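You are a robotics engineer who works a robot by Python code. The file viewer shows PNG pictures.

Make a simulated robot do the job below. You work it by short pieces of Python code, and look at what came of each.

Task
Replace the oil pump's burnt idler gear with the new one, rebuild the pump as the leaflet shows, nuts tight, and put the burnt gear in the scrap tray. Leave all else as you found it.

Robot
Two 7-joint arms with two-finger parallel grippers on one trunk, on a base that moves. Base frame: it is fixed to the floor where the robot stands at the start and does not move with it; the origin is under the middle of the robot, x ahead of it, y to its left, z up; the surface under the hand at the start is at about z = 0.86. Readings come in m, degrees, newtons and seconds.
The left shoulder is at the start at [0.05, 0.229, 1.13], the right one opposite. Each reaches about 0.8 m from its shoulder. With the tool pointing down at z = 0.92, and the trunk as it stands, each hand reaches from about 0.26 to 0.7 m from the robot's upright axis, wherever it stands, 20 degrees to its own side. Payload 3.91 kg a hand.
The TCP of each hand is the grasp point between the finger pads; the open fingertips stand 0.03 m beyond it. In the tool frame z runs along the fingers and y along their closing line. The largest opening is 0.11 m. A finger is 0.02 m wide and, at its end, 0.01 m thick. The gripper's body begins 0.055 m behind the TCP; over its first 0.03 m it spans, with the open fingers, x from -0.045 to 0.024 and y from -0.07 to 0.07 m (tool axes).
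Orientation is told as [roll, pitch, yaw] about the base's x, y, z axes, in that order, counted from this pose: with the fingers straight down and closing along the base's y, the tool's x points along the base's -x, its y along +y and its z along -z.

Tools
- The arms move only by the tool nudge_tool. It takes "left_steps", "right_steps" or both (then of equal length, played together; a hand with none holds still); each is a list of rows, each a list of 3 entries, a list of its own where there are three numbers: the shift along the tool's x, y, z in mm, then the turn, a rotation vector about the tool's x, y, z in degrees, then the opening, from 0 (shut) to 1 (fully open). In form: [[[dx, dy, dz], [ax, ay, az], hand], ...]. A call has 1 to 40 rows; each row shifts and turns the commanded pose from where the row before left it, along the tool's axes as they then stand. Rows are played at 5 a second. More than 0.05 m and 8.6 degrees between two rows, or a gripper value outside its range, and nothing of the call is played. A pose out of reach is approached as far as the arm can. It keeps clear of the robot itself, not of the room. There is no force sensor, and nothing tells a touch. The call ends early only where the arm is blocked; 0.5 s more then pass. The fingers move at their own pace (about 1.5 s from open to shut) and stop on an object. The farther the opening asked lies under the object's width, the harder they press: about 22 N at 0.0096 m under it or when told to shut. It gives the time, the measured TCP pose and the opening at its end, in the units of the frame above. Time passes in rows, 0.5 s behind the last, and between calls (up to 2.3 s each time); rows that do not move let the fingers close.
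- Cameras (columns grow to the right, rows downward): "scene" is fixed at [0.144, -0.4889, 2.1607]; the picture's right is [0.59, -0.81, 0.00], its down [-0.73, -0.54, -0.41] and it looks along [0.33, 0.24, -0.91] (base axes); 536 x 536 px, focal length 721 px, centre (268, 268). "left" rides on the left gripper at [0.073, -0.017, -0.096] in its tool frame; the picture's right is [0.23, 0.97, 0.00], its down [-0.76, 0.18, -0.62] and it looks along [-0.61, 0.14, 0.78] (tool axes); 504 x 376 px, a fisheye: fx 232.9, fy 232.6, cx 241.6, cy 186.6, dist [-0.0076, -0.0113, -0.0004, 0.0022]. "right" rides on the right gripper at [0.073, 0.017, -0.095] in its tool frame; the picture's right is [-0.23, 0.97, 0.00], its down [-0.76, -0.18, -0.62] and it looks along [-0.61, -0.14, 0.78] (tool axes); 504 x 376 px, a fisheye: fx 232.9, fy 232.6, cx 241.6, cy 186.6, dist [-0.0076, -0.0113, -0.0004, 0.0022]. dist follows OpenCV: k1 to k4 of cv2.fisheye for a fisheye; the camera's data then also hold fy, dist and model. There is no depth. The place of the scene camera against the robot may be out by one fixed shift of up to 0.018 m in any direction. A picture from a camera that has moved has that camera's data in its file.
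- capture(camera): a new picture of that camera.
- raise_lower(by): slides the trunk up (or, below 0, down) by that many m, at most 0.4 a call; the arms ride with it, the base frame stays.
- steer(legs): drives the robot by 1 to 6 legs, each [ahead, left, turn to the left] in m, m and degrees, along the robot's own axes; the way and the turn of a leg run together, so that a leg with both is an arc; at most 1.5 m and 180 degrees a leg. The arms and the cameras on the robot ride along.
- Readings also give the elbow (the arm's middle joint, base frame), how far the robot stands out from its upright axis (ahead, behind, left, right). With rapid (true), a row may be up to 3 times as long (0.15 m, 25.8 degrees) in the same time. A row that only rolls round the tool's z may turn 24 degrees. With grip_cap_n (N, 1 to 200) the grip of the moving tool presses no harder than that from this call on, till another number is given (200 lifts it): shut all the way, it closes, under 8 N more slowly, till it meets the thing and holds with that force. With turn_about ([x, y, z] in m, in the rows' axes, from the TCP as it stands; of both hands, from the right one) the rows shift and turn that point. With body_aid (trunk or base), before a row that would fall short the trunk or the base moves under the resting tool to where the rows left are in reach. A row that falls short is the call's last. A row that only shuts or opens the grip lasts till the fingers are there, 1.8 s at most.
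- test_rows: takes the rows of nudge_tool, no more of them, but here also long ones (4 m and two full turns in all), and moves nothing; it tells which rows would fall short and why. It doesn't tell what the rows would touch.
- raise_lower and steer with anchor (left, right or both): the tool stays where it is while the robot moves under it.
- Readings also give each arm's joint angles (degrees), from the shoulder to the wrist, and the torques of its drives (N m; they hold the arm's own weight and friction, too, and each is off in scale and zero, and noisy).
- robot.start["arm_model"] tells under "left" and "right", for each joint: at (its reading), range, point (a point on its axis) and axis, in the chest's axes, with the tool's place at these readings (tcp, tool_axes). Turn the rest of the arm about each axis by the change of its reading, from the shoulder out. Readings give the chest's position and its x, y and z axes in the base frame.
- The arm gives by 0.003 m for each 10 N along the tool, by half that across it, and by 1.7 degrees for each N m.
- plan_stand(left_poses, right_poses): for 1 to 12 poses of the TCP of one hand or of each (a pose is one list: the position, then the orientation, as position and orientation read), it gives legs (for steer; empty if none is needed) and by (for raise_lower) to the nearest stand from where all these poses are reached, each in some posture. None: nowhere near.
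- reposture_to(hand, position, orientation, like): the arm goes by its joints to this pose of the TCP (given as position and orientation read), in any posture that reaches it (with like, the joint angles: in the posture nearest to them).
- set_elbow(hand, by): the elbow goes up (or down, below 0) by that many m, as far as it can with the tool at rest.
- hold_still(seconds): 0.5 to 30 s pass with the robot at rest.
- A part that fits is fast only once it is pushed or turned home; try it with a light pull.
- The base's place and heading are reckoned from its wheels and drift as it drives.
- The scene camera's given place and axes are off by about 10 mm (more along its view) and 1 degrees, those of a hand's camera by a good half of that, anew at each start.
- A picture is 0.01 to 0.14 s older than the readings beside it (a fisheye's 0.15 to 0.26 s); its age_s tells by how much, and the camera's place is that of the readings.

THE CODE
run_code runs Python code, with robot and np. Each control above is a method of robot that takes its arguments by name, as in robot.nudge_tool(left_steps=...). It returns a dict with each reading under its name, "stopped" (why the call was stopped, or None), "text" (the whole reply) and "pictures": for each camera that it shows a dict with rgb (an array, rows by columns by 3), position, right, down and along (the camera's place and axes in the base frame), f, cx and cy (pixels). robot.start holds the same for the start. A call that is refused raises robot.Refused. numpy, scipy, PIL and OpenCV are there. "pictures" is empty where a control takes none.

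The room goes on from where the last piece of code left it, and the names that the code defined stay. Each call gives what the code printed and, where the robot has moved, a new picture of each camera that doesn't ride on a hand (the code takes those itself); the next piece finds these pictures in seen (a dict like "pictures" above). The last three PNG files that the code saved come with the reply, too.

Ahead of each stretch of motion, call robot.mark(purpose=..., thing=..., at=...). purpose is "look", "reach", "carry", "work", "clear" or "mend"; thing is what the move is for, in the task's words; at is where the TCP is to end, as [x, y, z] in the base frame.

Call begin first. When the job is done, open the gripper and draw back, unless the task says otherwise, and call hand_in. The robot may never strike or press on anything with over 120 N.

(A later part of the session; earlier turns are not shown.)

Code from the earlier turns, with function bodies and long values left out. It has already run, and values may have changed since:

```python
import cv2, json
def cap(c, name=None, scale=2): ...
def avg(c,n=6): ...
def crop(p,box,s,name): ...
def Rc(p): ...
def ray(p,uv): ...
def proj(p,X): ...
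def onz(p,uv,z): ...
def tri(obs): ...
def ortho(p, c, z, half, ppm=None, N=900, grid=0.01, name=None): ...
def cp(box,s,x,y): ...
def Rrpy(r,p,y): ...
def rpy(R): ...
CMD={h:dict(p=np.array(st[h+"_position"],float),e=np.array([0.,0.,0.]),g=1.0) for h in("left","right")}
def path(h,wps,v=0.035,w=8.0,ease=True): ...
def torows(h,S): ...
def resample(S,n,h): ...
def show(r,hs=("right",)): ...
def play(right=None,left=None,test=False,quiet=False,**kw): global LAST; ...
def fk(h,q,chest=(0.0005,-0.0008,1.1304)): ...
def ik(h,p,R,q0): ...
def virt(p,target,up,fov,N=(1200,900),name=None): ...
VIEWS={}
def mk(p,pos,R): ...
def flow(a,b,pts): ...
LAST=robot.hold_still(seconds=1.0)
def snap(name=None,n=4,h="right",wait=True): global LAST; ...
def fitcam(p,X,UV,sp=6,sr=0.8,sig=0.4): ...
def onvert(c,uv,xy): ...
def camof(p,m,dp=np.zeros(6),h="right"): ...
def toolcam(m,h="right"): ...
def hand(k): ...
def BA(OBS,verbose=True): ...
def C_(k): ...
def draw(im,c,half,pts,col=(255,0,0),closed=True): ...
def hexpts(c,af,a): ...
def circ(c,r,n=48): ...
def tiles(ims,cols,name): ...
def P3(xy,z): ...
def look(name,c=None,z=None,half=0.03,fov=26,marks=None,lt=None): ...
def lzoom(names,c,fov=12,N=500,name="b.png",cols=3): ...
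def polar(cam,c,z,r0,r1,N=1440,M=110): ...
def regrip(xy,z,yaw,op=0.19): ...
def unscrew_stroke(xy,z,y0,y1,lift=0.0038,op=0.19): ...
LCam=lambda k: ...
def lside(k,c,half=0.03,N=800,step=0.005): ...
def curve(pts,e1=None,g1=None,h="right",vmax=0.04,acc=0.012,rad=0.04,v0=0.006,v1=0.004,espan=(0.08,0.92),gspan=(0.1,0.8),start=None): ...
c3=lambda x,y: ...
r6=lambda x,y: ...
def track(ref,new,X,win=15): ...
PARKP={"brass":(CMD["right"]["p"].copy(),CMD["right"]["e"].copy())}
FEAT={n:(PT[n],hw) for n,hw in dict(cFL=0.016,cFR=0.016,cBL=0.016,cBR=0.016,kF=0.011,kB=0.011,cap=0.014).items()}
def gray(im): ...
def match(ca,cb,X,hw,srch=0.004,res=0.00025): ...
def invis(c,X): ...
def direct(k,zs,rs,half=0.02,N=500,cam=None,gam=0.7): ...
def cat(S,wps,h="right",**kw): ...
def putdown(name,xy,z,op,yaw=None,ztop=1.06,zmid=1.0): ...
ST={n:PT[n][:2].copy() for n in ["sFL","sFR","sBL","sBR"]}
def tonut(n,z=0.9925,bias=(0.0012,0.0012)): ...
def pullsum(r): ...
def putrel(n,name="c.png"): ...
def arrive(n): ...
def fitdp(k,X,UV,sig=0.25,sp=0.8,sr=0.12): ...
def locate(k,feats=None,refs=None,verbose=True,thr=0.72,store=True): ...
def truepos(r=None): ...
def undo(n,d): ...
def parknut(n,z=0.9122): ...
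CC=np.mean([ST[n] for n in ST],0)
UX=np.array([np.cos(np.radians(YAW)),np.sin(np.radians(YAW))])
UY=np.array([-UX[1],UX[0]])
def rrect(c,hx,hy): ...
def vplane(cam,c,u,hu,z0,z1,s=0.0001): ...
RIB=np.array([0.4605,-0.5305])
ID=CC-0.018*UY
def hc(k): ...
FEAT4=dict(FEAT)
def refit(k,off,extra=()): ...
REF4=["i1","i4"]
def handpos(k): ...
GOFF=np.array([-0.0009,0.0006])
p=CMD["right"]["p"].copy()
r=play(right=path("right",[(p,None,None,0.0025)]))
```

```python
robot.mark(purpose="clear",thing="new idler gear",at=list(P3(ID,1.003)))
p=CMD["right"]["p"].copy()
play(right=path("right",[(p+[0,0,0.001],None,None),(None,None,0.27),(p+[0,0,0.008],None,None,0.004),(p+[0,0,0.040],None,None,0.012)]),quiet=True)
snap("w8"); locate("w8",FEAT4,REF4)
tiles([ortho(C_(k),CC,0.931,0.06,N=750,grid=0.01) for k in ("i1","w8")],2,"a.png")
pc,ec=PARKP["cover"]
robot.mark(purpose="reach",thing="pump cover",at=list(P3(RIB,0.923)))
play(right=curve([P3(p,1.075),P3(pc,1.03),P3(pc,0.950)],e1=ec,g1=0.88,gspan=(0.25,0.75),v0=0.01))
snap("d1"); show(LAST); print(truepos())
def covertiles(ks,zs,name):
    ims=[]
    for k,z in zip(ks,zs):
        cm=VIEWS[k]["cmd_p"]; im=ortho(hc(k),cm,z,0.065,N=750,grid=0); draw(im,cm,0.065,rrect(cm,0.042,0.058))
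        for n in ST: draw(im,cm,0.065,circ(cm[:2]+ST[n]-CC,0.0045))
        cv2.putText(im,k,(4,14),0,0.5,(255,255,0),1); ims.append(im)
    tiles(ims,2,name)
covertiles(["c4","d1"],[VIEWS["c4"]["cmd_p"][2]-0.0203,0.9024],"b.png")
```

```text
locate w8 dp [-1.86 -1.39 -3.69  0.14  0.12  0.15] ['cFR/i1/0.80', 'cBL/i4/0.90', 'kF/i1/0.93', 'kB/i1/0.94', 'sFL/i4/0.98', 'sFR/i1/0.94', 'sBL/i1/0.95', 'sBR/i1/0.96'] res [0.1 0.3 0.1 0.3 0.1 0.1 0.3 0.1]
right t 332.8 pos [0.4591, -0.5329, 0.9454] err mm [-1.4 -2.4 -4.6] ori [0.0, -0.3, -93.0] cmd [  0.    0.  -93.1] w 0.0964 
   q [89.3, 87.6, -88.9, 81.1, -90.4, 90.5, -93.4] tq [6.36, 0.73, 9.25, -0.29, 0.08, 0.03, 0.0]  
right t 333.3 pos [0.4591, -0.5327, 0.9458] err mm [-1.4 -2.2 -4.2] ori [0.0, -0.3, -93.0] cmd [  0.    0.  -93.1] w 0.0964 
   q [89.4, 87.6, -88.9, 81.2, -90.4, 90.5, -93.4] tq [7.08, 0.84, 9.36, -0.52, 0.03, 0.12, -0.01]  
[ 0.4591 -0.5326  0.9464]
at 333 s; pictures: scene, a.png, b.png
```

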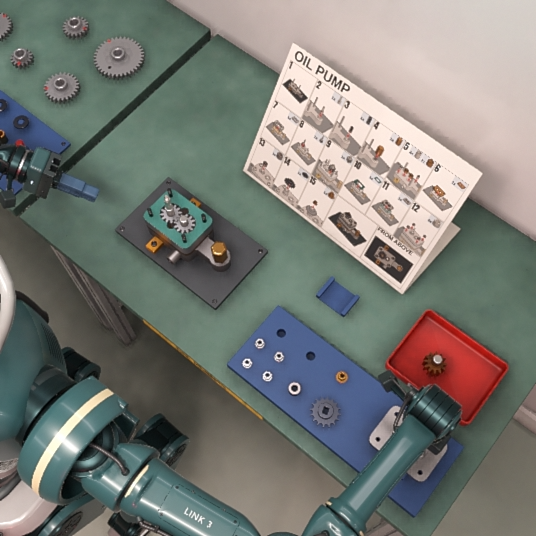

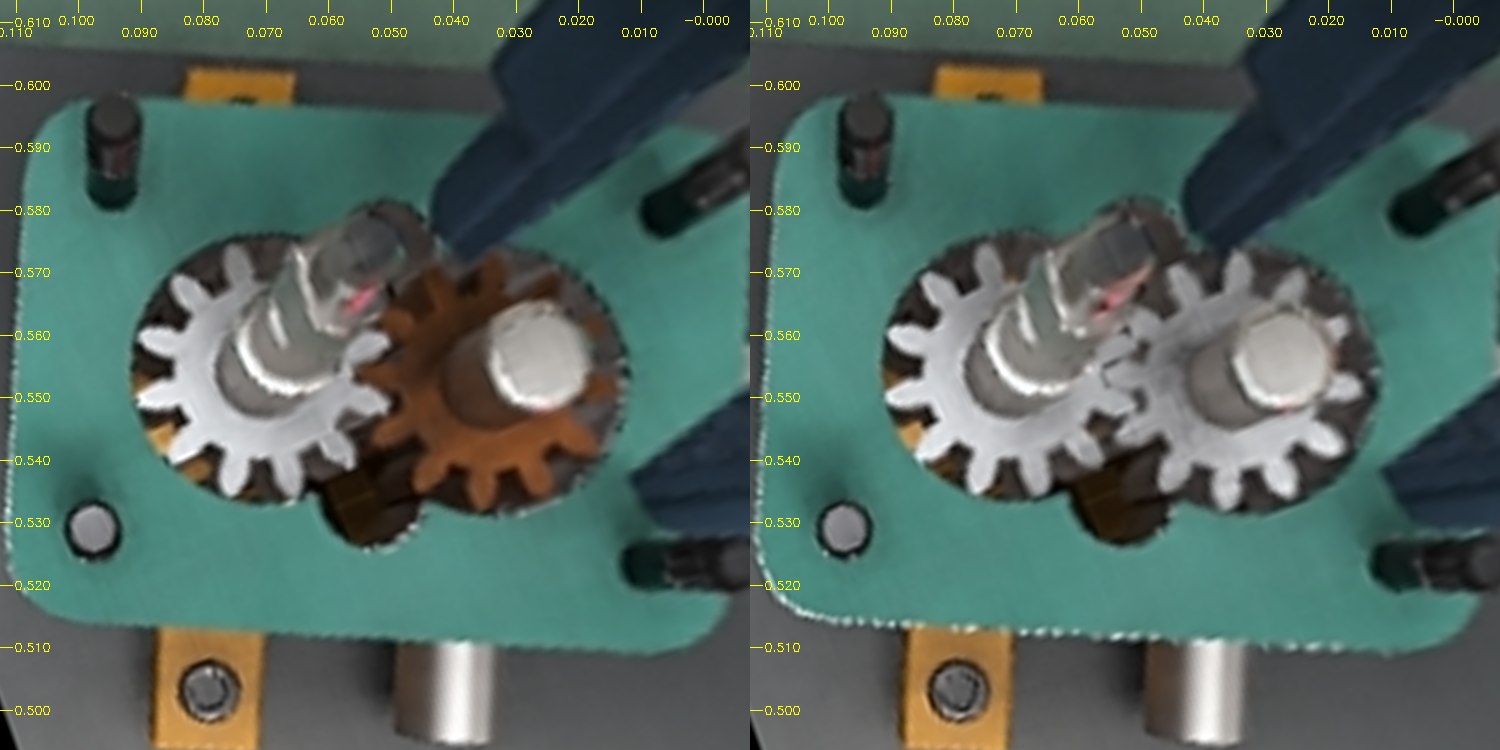

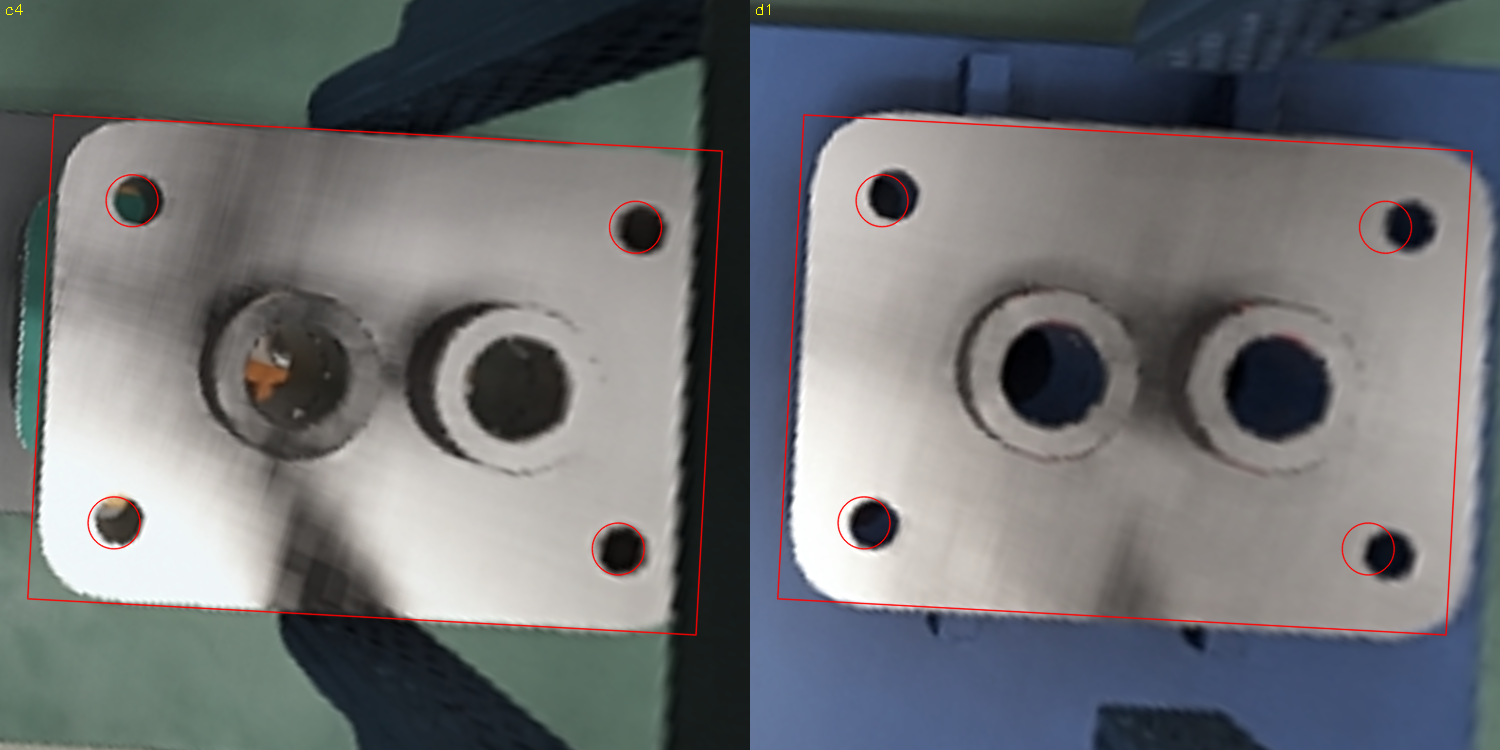

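```python
p=P3(pc,0.9257)
play(right=path("right",[(p+[0,0,0.005],None,None,0.008),(p,None,None,0.003)]),quiet=True)
e=truepos()-np.array([0.4594,-0.5316,0.9227]); print(e*1000)
if np.abs(e).max()>0.0014: p=p-e*np.array([0.6,0.6,0.8]); play(right=path("right",[(p,None,None)]),quiet=True)
play(right=path("right",[(None,None,0.0)]))
assert 0.082<LAST["right_gripper_width"]<0.085
robot.mark(purpose="carry",thing="pump cover",at=list(P3(CC,0.968)))
tg=CC+np.array([0.0012,0.0028])
play(right=curve([P3(p,1.05),P3(tg,1.10),P3(tg,1.042)],vmax=0.035,acc=0.008,v0=0.003,rad=0.035))
cam,lc=look("d2",fov=40,c=P3(CC,0.98)); d=locate("d2",FEAT4,REF4+["B","D3"]); locate("c4",FEAT4,REF4+["B","D3"],store=False)
covertiles(["c4","d2"],[VIEWS[k]["cmd_p"][2]-0.0203 for k in("c4","d2")],"b.png")
```

```text
[0.4 0.9 2.4]
right t 336.1 pos [0.4591, -0.5324, 0.9212] err mm [-1.2 -1.4 -2.6] ori [0.1, -0.2, -92.9] cmd [  0.    0.  -93.1] w 0.0838 
   q [86.5, 87.4, -90.4, 80.7, -89.7, 86.1, -93.7] tq [6.54, 1.61, 9.67, -0.68, 0.11, 0.04, -0.01]  
right t 341.5 pos [0.5547, 0.055, 1.0392] err mm [-0.1 -0.4 -2.8] ori [0.1, -0.2, -92.9] cmd [  0.    0.  -93.1] w 0.0838 
   q [101.3, 12.8, -87.7, 81.7, -80.0, 96.3, -17.4] tq [15.95, 1.41, 10.69, -1.43, 0.11, 0.03, -0.02]  
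right t 342.0 pos [0.5547, 0.055, 1.0394] err mm [-0.1 -0.4 -2.6] ori [0.1, -0.2, -92.9] cmd [  0.    0.  -93.1] w 0.0838 
   q [101.3, 12.8, -87.7, 81.7, -80.0, 96.3, -17.4] tq [16.24, 1.31, 10.93, -1.73, 0.02, 0.07, -0.01]  
locate d2 dp [-0.49 -0.34 -1.75 -0.2  -0.08  0.36] ['cFL/B/0.87'] res [0.]
locate c4 dp [ 0.33 -0.32 -0.69  0.09 -0.02  0.35] ['cFL/B/0.85'] res [0.]
at 342 s; pictures: scene, a.png, b.png
```

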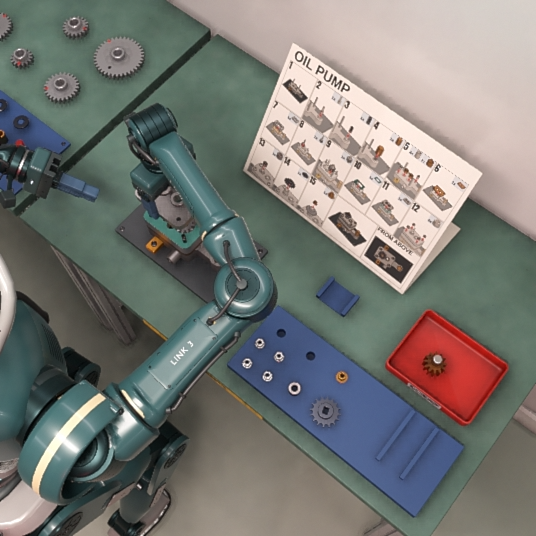

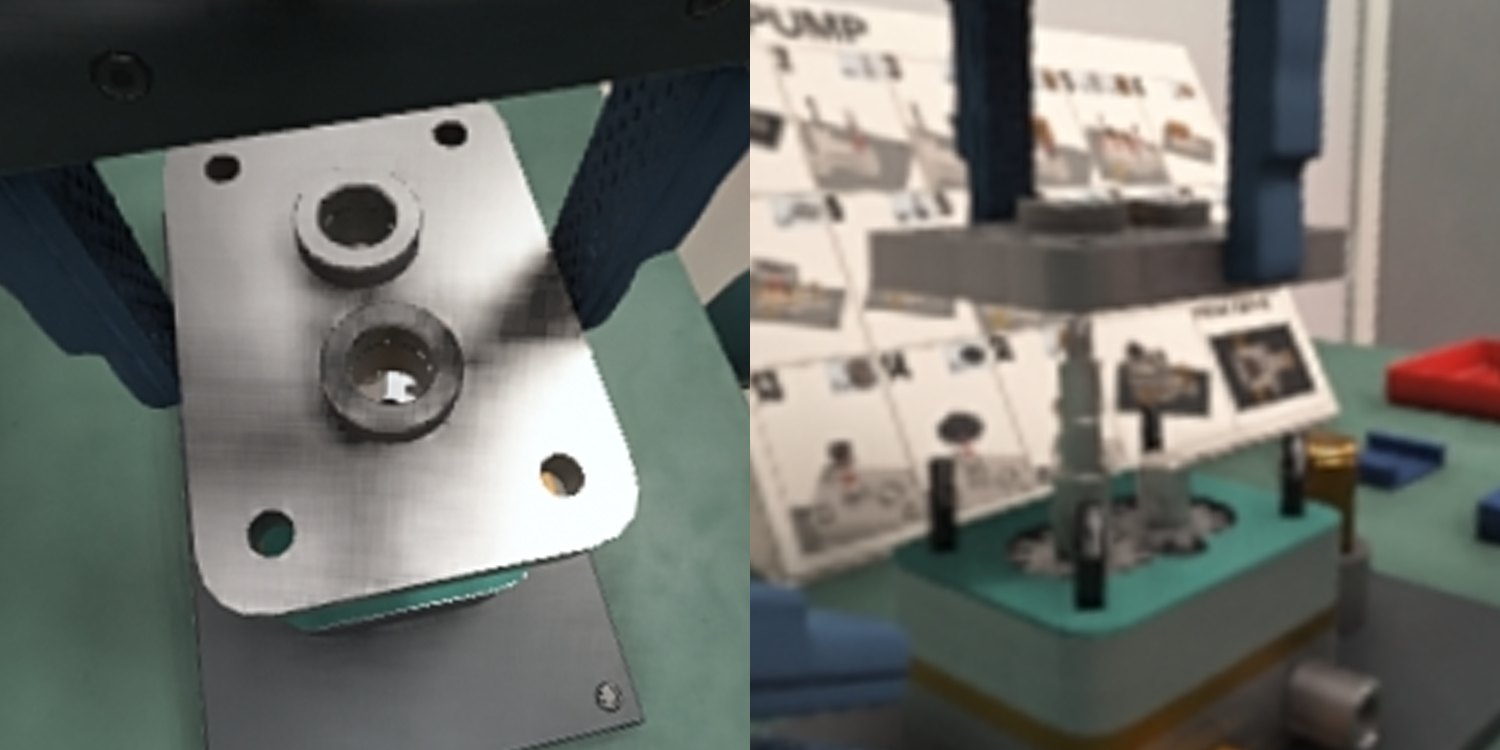

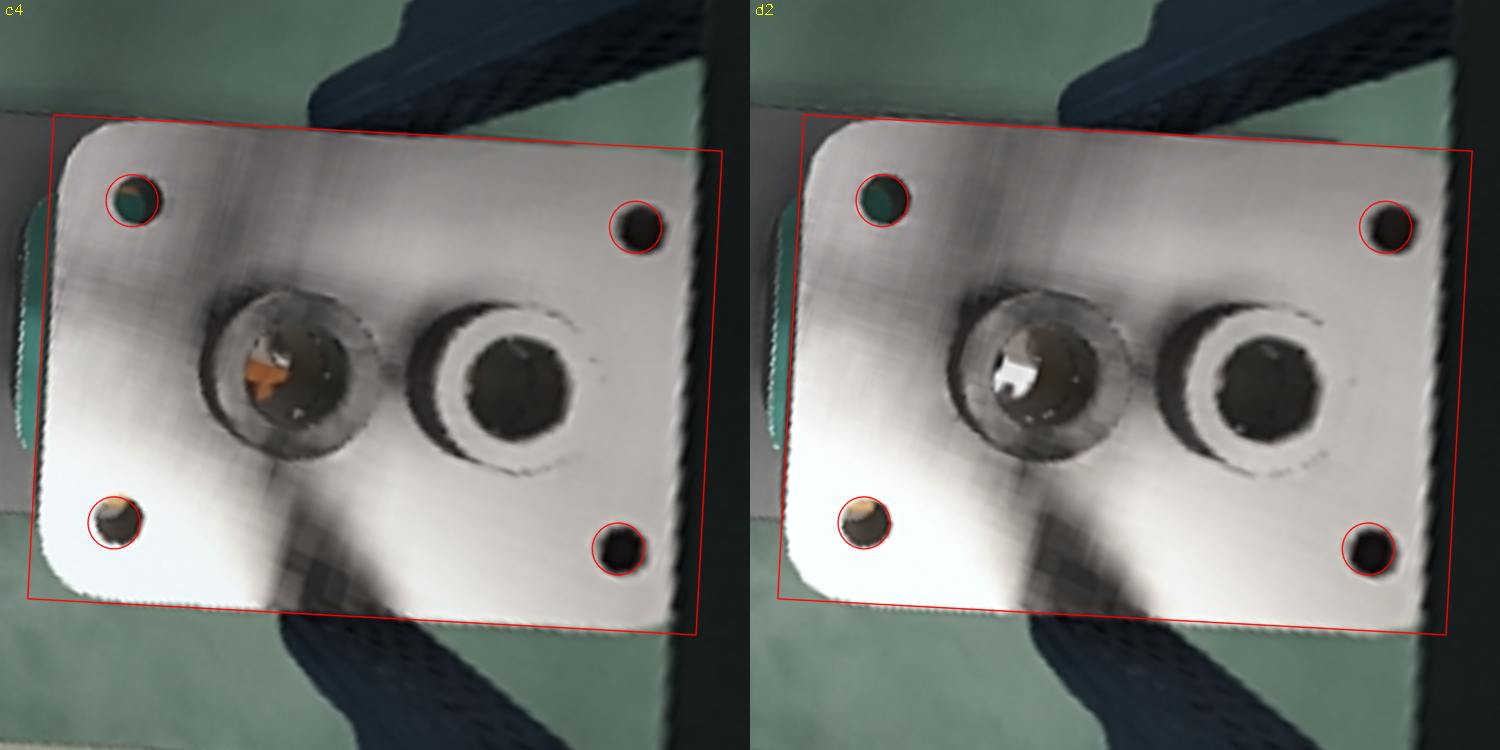

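```python
p=CMD["right"]["p"]+np.array([-0.0002,-0.0015,0]); p[2]=0.9965
play(right=path("right",[(p+[0,0,0.036],None,None,0.005),(p+[0,0,0.006],None,None,0.008),(p,None,None,0.003)]))
cam,lc=look("d3",fov=40,c=P3(CC,0.96))
crop(VIEWS["d3"],(0,0,504,260),3,"b.png")
FEAT5=dict(FEAT)
for k in ["c2","c3","d3"]: locate(k,FEAT5,["B","c1","c4"]); print(k,handpos(k))
tiles([vplane(LCam(k),CC-0.042*UX+0.058*UY,np.array([-0.83,-0.55]),0.075,0.925,0.985,0.0001) for k in ("c2","d3")],1,"c.png")
```

```text
right t 343.9 pos [0.5549, 0.053, 0.9938] err mm [ 0.3 -0.9 -2.7] ori [0.0, -0.2, -92.9] cmd [  0.    0.  -93.1] w 0.0838 
   q [97.1, 13.7, -90.2, 83.9, -83.4, 92.2, -16.7] tq [15.71, 0.57, 11.05, -1.51, 0.02, 0.06, -0.05]  
right t 344.4 pos [0.5548, 0.0529, 0.9939] err mm [ 0.2 -1.  -2.6] ori [0.1, -0.2, -92.9] cmd [  0.    0.  -93.1] w 0.0838 
   q [97.1, 13.7, -90.2, 83.9, -83.5, 92.2, -16.7] tq [16.41, 0.92, 11.28, -1.43, 0.07, 0.1, 0.0]  
locate c2 dp [-2.51 -1.2  -2.25 -0.02  0.   -0.02] ['cFL/c1/0.93', 'kB/c1/0.75'] res [0.2 0.3]
c2 [0.5521 0.0531 0.9664]
locate c3 dp [-0.63 -1.1  -3.46  0.41 -0.21  0.64] ['cFL/c1/0.90', 'kF/c1/0.83'] res [1.  2.9]
c3 [0.5539 0.0532 0.9772]
locate d3 dp [-0.79 -0.98 -2.33 -0.21 -0.06  0.1 ] ['cFL/c1/0.90', 'cBR/c1/0.78'] res [0.1 0.2]
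d3 [0.5538 0.0529 0.9942]
at 344 s; pictures: scene, a.png, b.png, c.png
```

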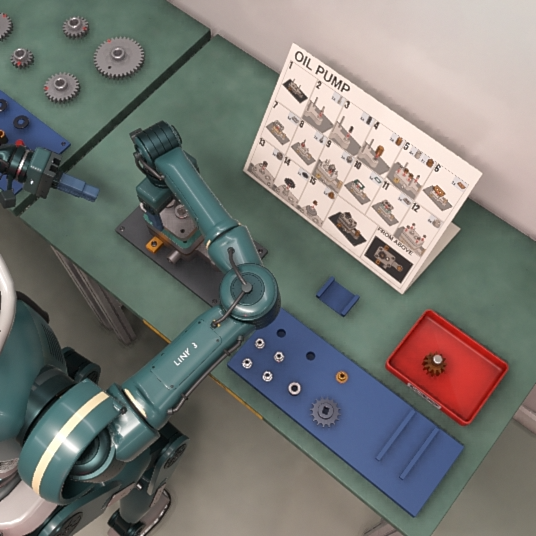

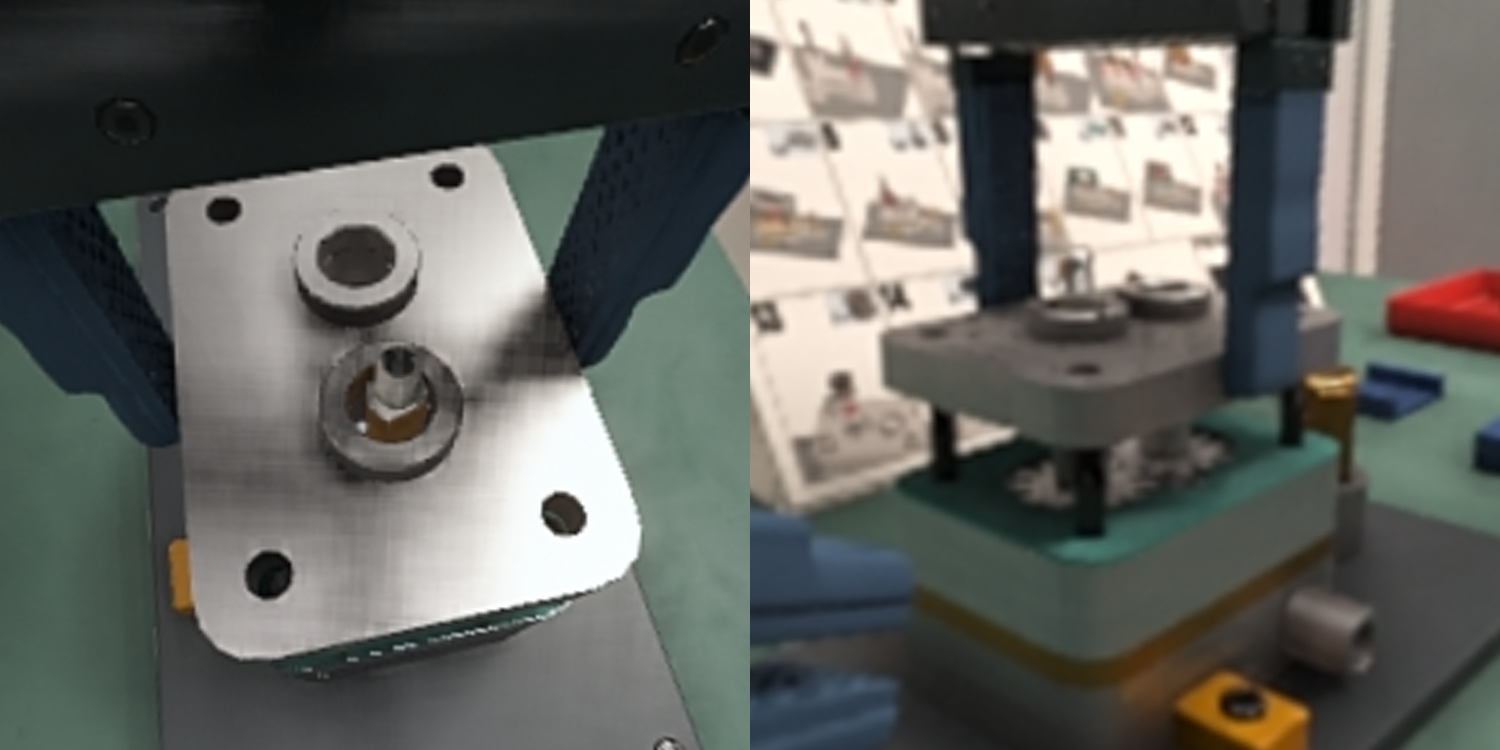

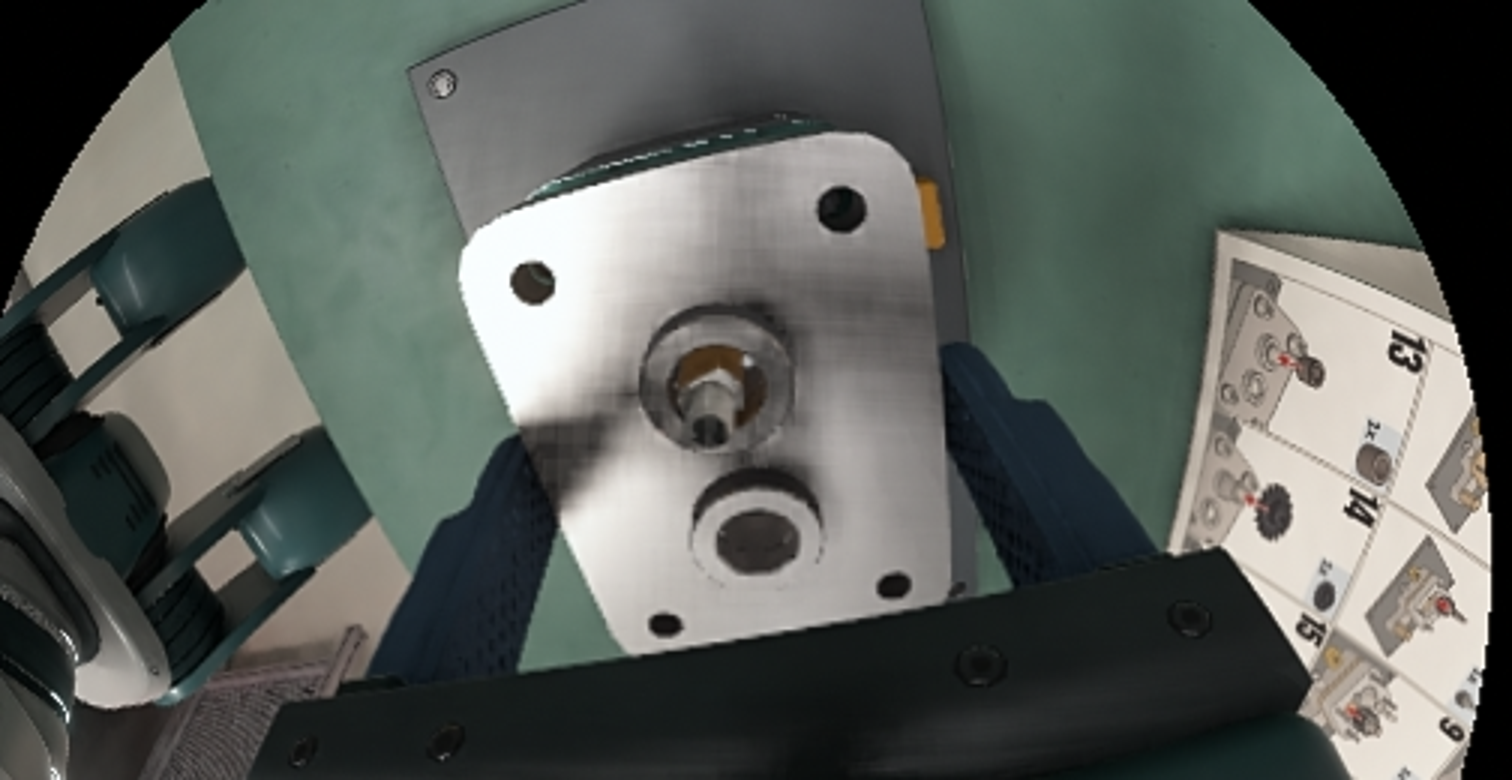

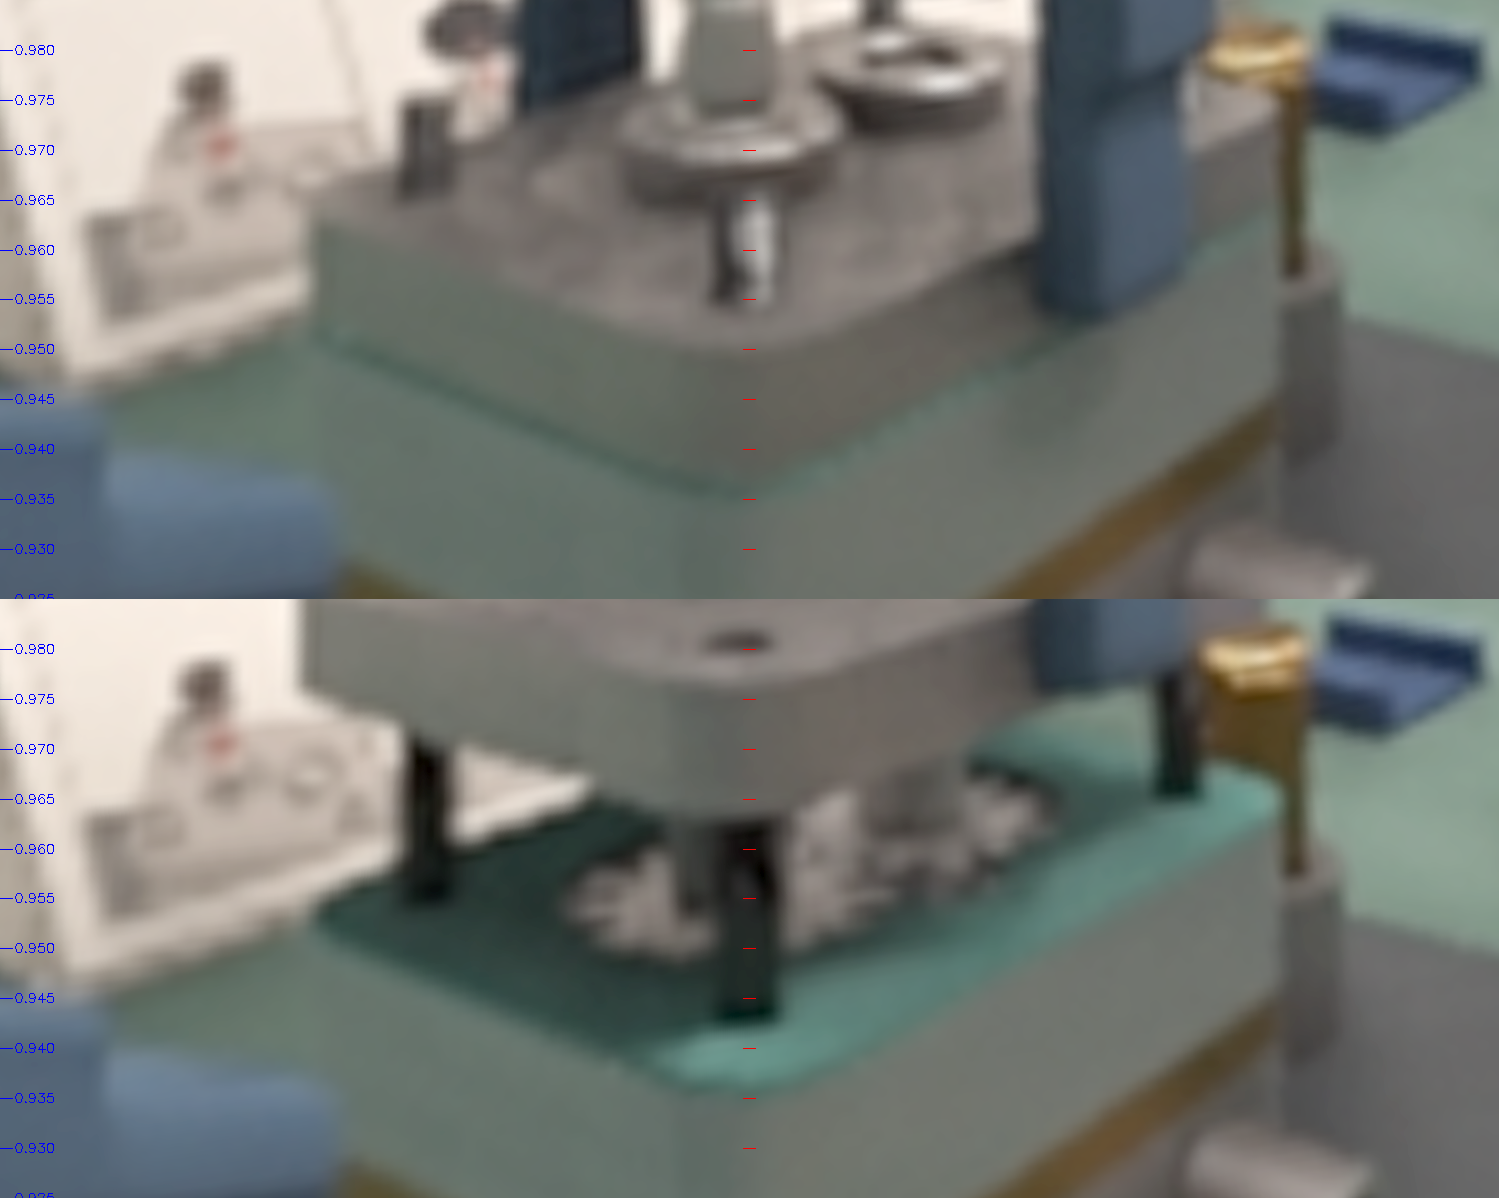

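```python
ims=[]
for k,dz,zin in [("c2",-0.001,0.0203),("c3",-0.003,0.0203),("d3",-0.0023,0.0195)]:
    cm=VIEWS[k]["cmd_p"]; c=cm[:2]+0.018*UY
    for z,r in [(0.9975-dz,0.0033),(cm[2]-zin+0.006,0.0087)]:
        im=ortho(hc(k),c,z,0.0125,N=500,grid=0); draw(im,c,0.0125,circ(c,r)); cv2.putText(im,k+" 20px/mm",(4,14),0,0.5,(255,255,0),1); ims.append(im)
tiles(ims[0::2]+ims[1::2],3,"a.png")
```

```text
at 344 s; pictures: a.png
```

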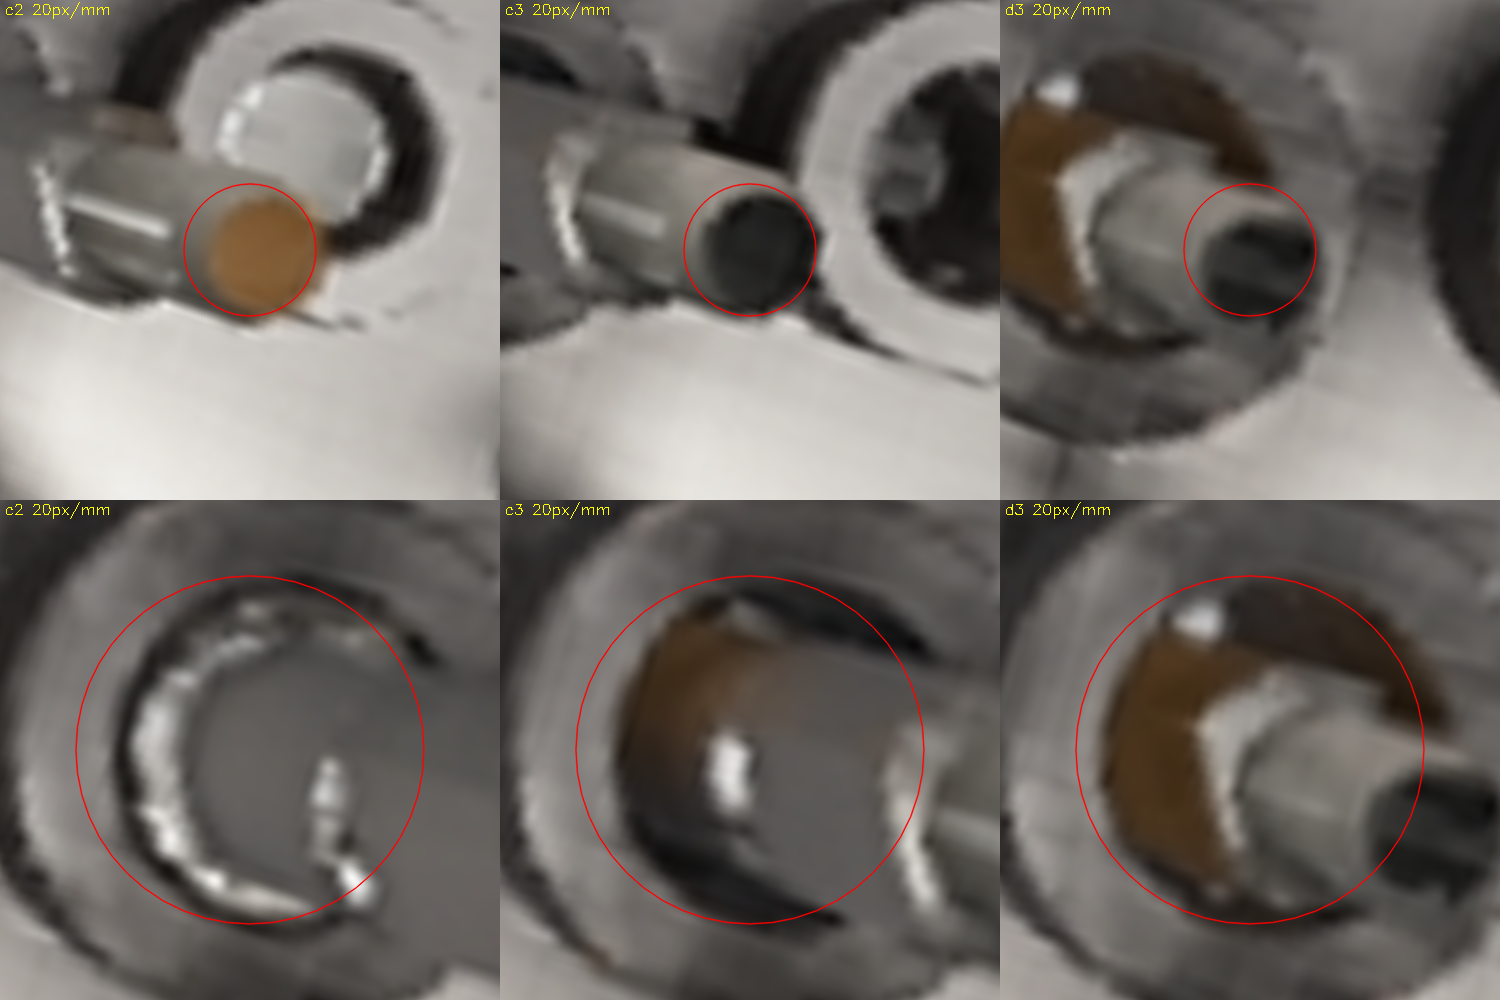

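```python
robot.mark(purpose="work",thing="pump cover",at=list(P3(CC,0.967)))
p=CMD["right"]["p"]+np.array([-0.0008,-0.0005,0])
r=play(right=path("right",[(p,None,None),(p+[0,0,-0.007],None,None,0.002)])); print(truepos(),pullsum(r))
if pullsum(r)>24.0:
    p=CMD["right"]["p"]+np.array([0,0,-0.008]); r=play(right=path("right",[(p,None,None,0.002)])); print(truepos(),pullsum(r))
cam,lc=look("d4",fov=40,c=P3(CC,0.95))
```

```text
right t 345.6 pos [0.5527, 0.0525, 0.9903] err mm [-1.1 -0.9  0.8] ori [0.1, -0.3, -92.8] cmd [  0.    0.  -93.1] w 0.0838 
   q [96.8, 14.0, -90.4, 84.7, -83.8, 91.9, -16.4] tq [12.19, 0.19, 7.54, -0.88, 0.29, 0.38, -0.04]  
[0.5527 0.0526 0.9909] 19.73
right t 346.1 pos [0.5527, 0.0525, 0.9902] err mm [-1.1 -0.9  0.7] ori [0.1, -0.3, -92.8] cmd [  0.    0.  -93.1] w 0.0838 
   q [96.8, 14.0, -90.4, 84.6, -83.7, 92.0, -16.4] tq [12.75, 0.77, 7.74, -0.41, 0.33, 0.36, 0.02]
at 346 s; pictures: scene, a.png
```

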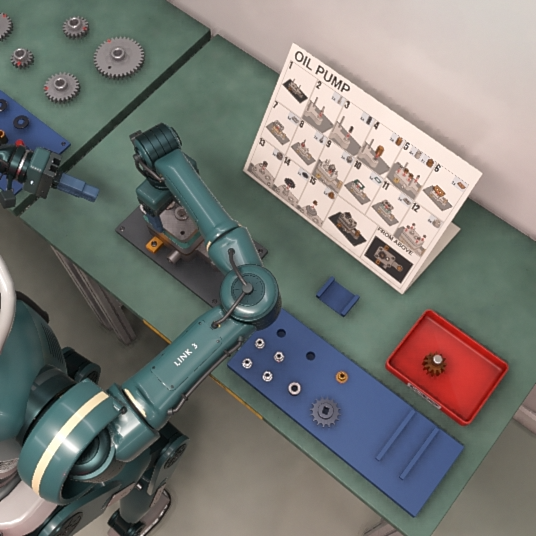

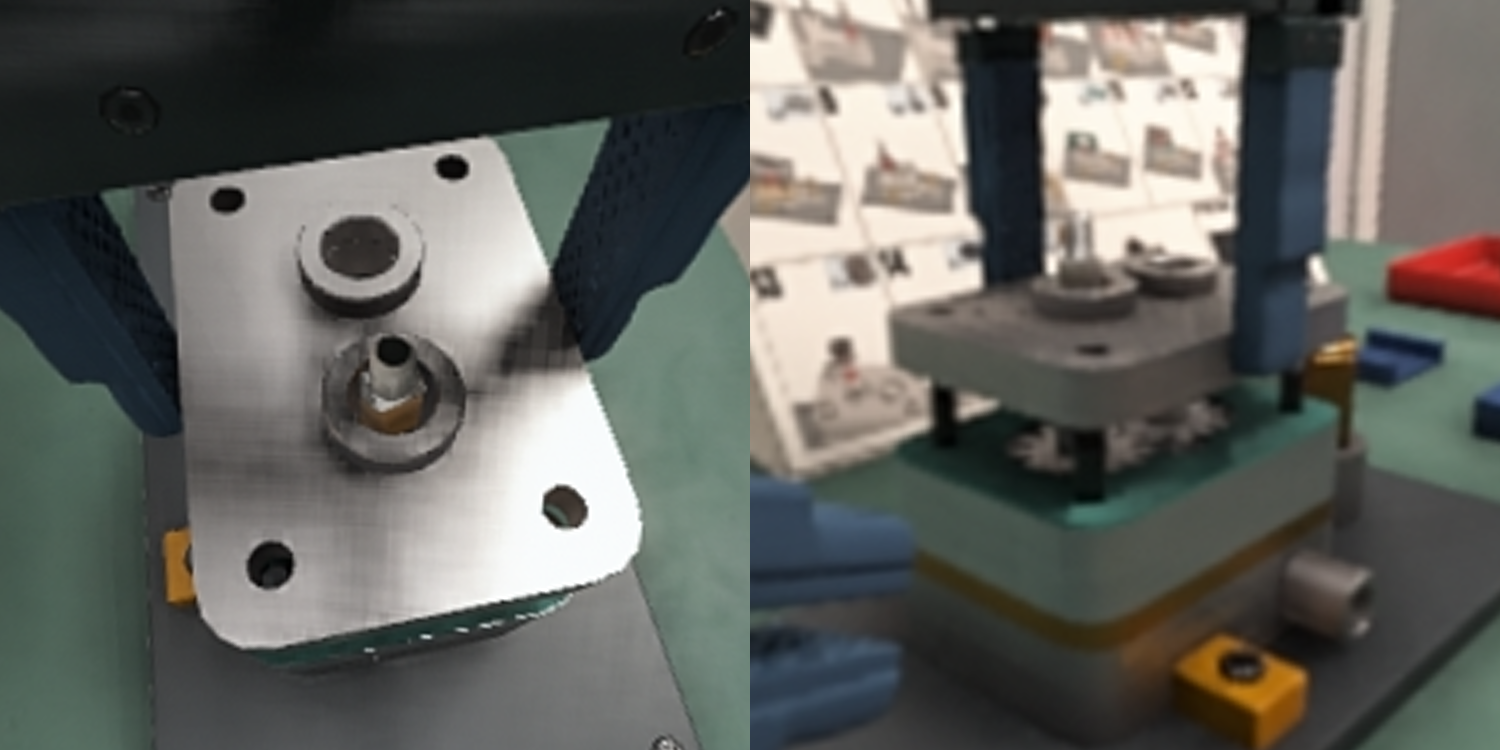

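```python
def covercheck(k,dz):
    cm=VIEWS[k]["cmd_p"]; c=cm[:2]+0.018*UY
    im=ortho(hc(k),c,0.9975-dz,0.0125,N=500,grid=0); draw(im,c,0.0125,circ(c,0.0033)); cv2.putText(im,k+" 20px/mm",(4,14),0,0.5,(255,255,0),1); return im
tiles([covercheck("c2",-0.001),covercheck("d3",-0.0023),covercheck("d4",0.0012)],3,"a.png")
tiles([vplane(LCam(k),CC-0.042*UX+0.058*UY,np.array([-0.83,-0.55]),0.075,0.935,0.985,0.0001) for k in ("c2","d4")],1,"c.png")
locate("d4",FEAT5,["B","c1","c4"]); print(handpos("d4"))
covertiles(["c2","d4"],[VIEWS["c2"]["cmd_p"][2]-0.0203,VIEWS["d4"]["cmd_p"][2]-0.0195],"b.png")
```

```text
locate d4 dp [-1.18 -0.89  1.44 -0.31 -0.09  0.45] ['cFL/c1/0.92'] res [0.]
[0.5526 0.0525 0.9909]
at 346 s; pictures: a.png, c.png, b.png
```

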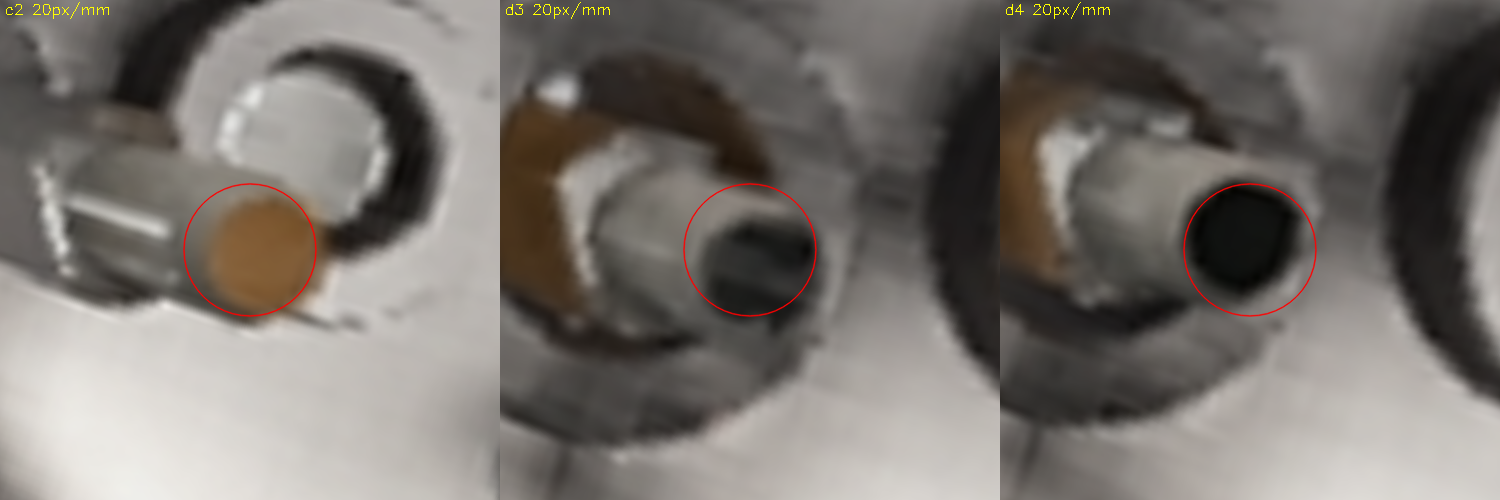

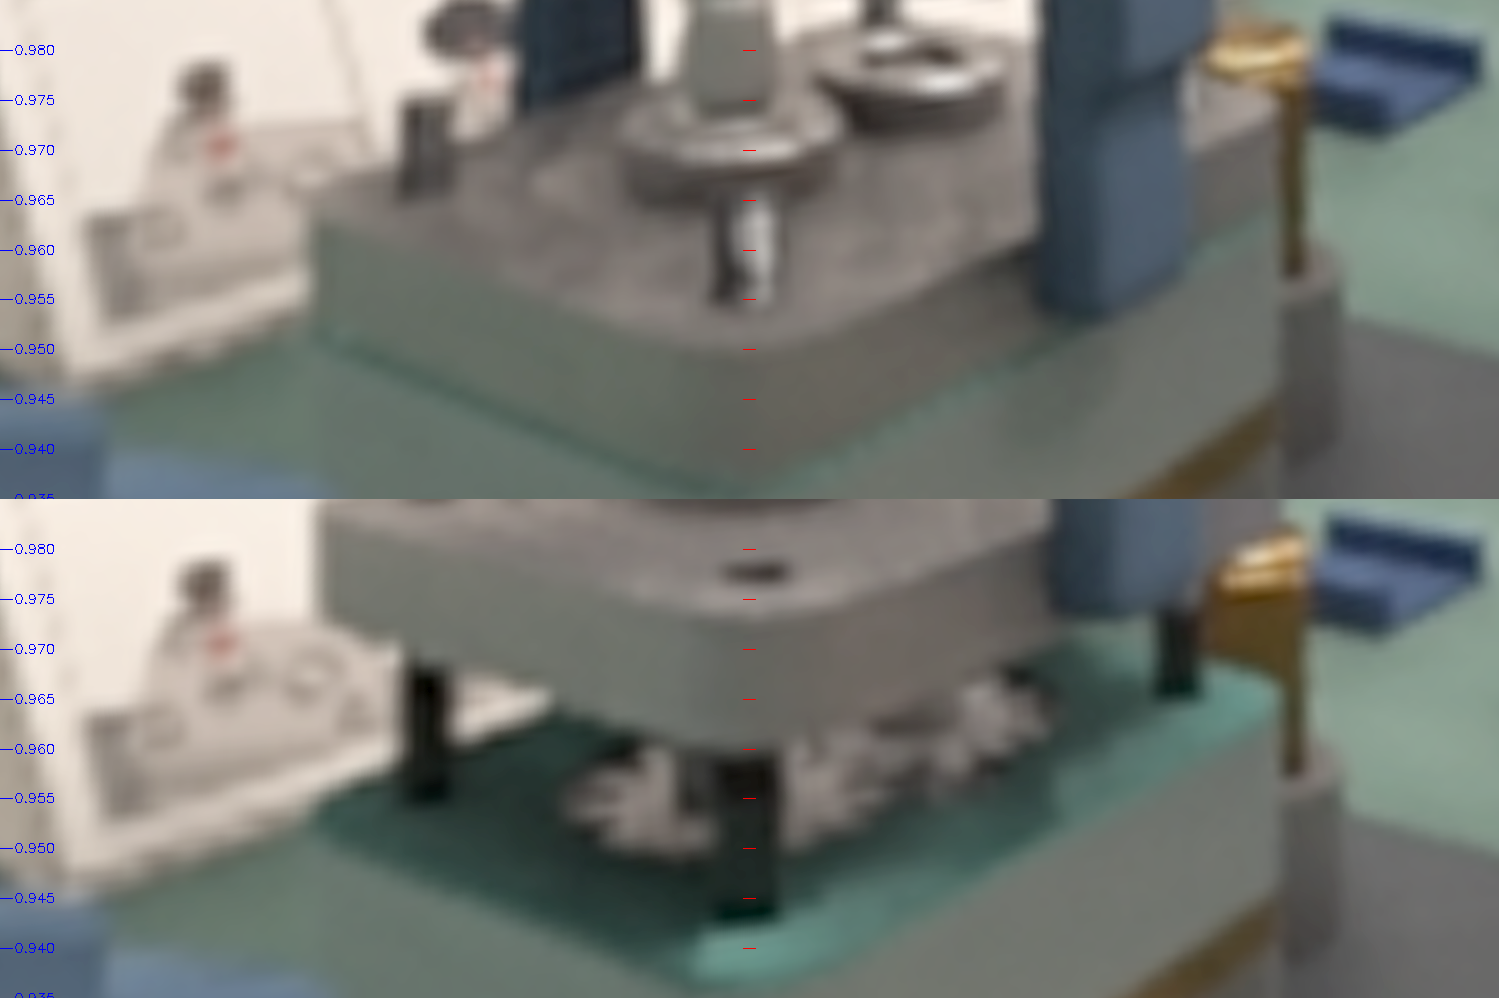

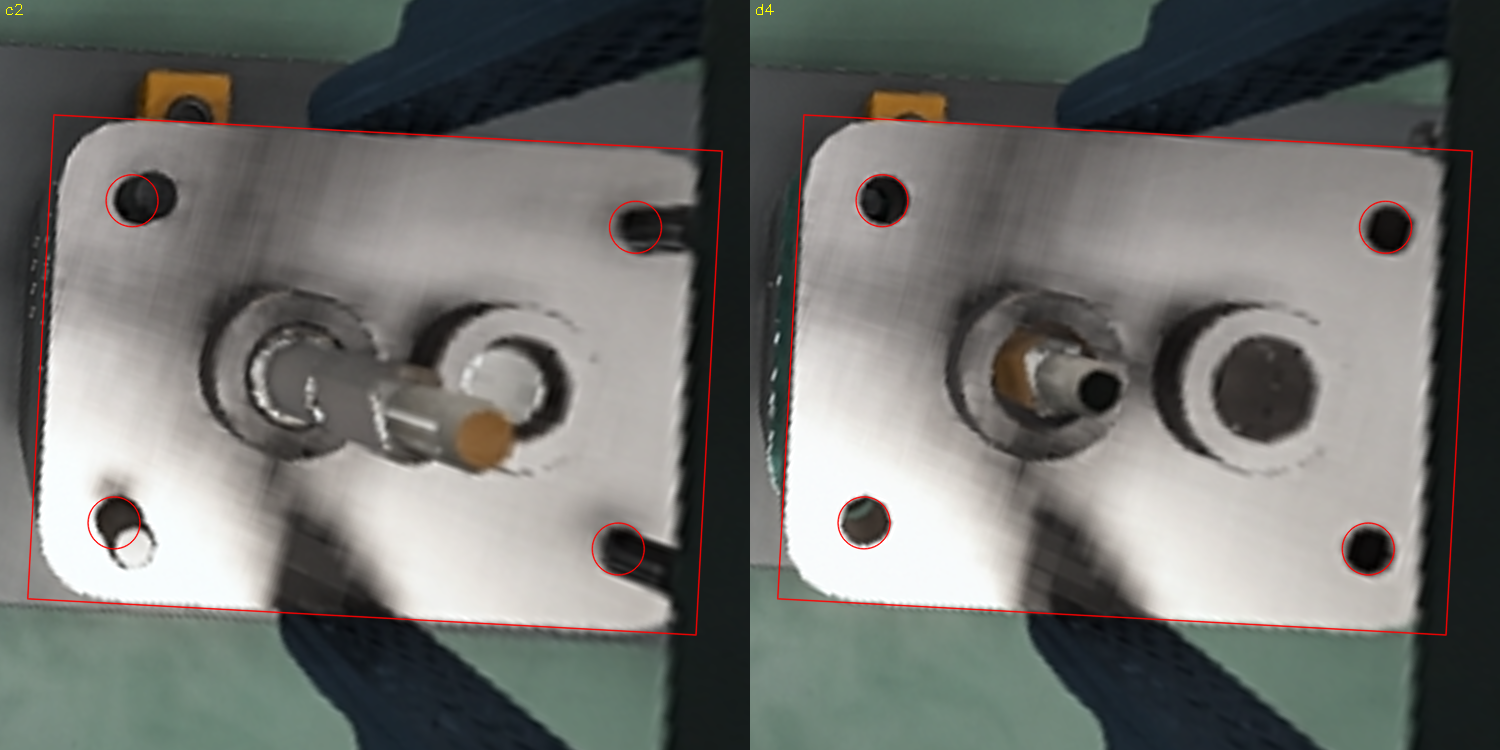

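```python
robot.mark(purpose="mend",thing="pump cover",at=list(P3(CC,0.988)))
p=CMD["right"]["p"].copy()
r=play(right=path("right",[(p+[0.0004,0.0003,0.0012],None,None),(p+[0.0008,0.0006,0.0012],None,None),(p+[0.0012,0.0009,0.0010],None,None)])); print(truepos(),pullsum(r))
snap("d5"); snap("Ld5",4,"left",wait=False); show(LAST); print(truepos(),pullsum(LAST))
tiles([covercheck("d3",-0.0023),covercheck("d4",0.0012),covercheck("d5",truepos()[2]-CMD["right"]["p"][2])],3,"a.png")
tiles([vplane(LCam(k),CC-0.042*UX+0.058*UY,np.array([-0.83,-0.55]),0.075,0.935,0.985,0.0001) for k in ("d4","d5")],1,"c.png")
```

```text
right t 347.0 pos [0.5529, 0.053, 0.9876] err mm [-2.1 -1.3 -2.9] ori [0.0, -0.1, -92.9] cmd [  0.    0.  -93.1] w 0.0838 
   q [96.7, 14.0, -90.5, 84.5, -83.8, 91.7, -16.4] tq [15.42, 0.46, 10.54, -1.11, -0.04, -0.02, 0.05]  
[0.5529 0.0531 0.9882] 25.96
right t 347.5 pos [0.5529, 0.0531, 0.9874] err mm [-2.1 -1.2 -3.1] ori [0.1, -0.2, -92.9] cmd [  0.    0.  -93.1] w 0.0838 
   q [96.6, 14.0, -90.5, 84.5, -83.9, 91.7, -16.4] tq [16.17, 0.57, 11.04, -1.28, 0.01, 0.08, -0.03]  
[0.5529 0.0532 0.988 ] 27.21
at 348 s; pictures: scene, a.png, c.png
```

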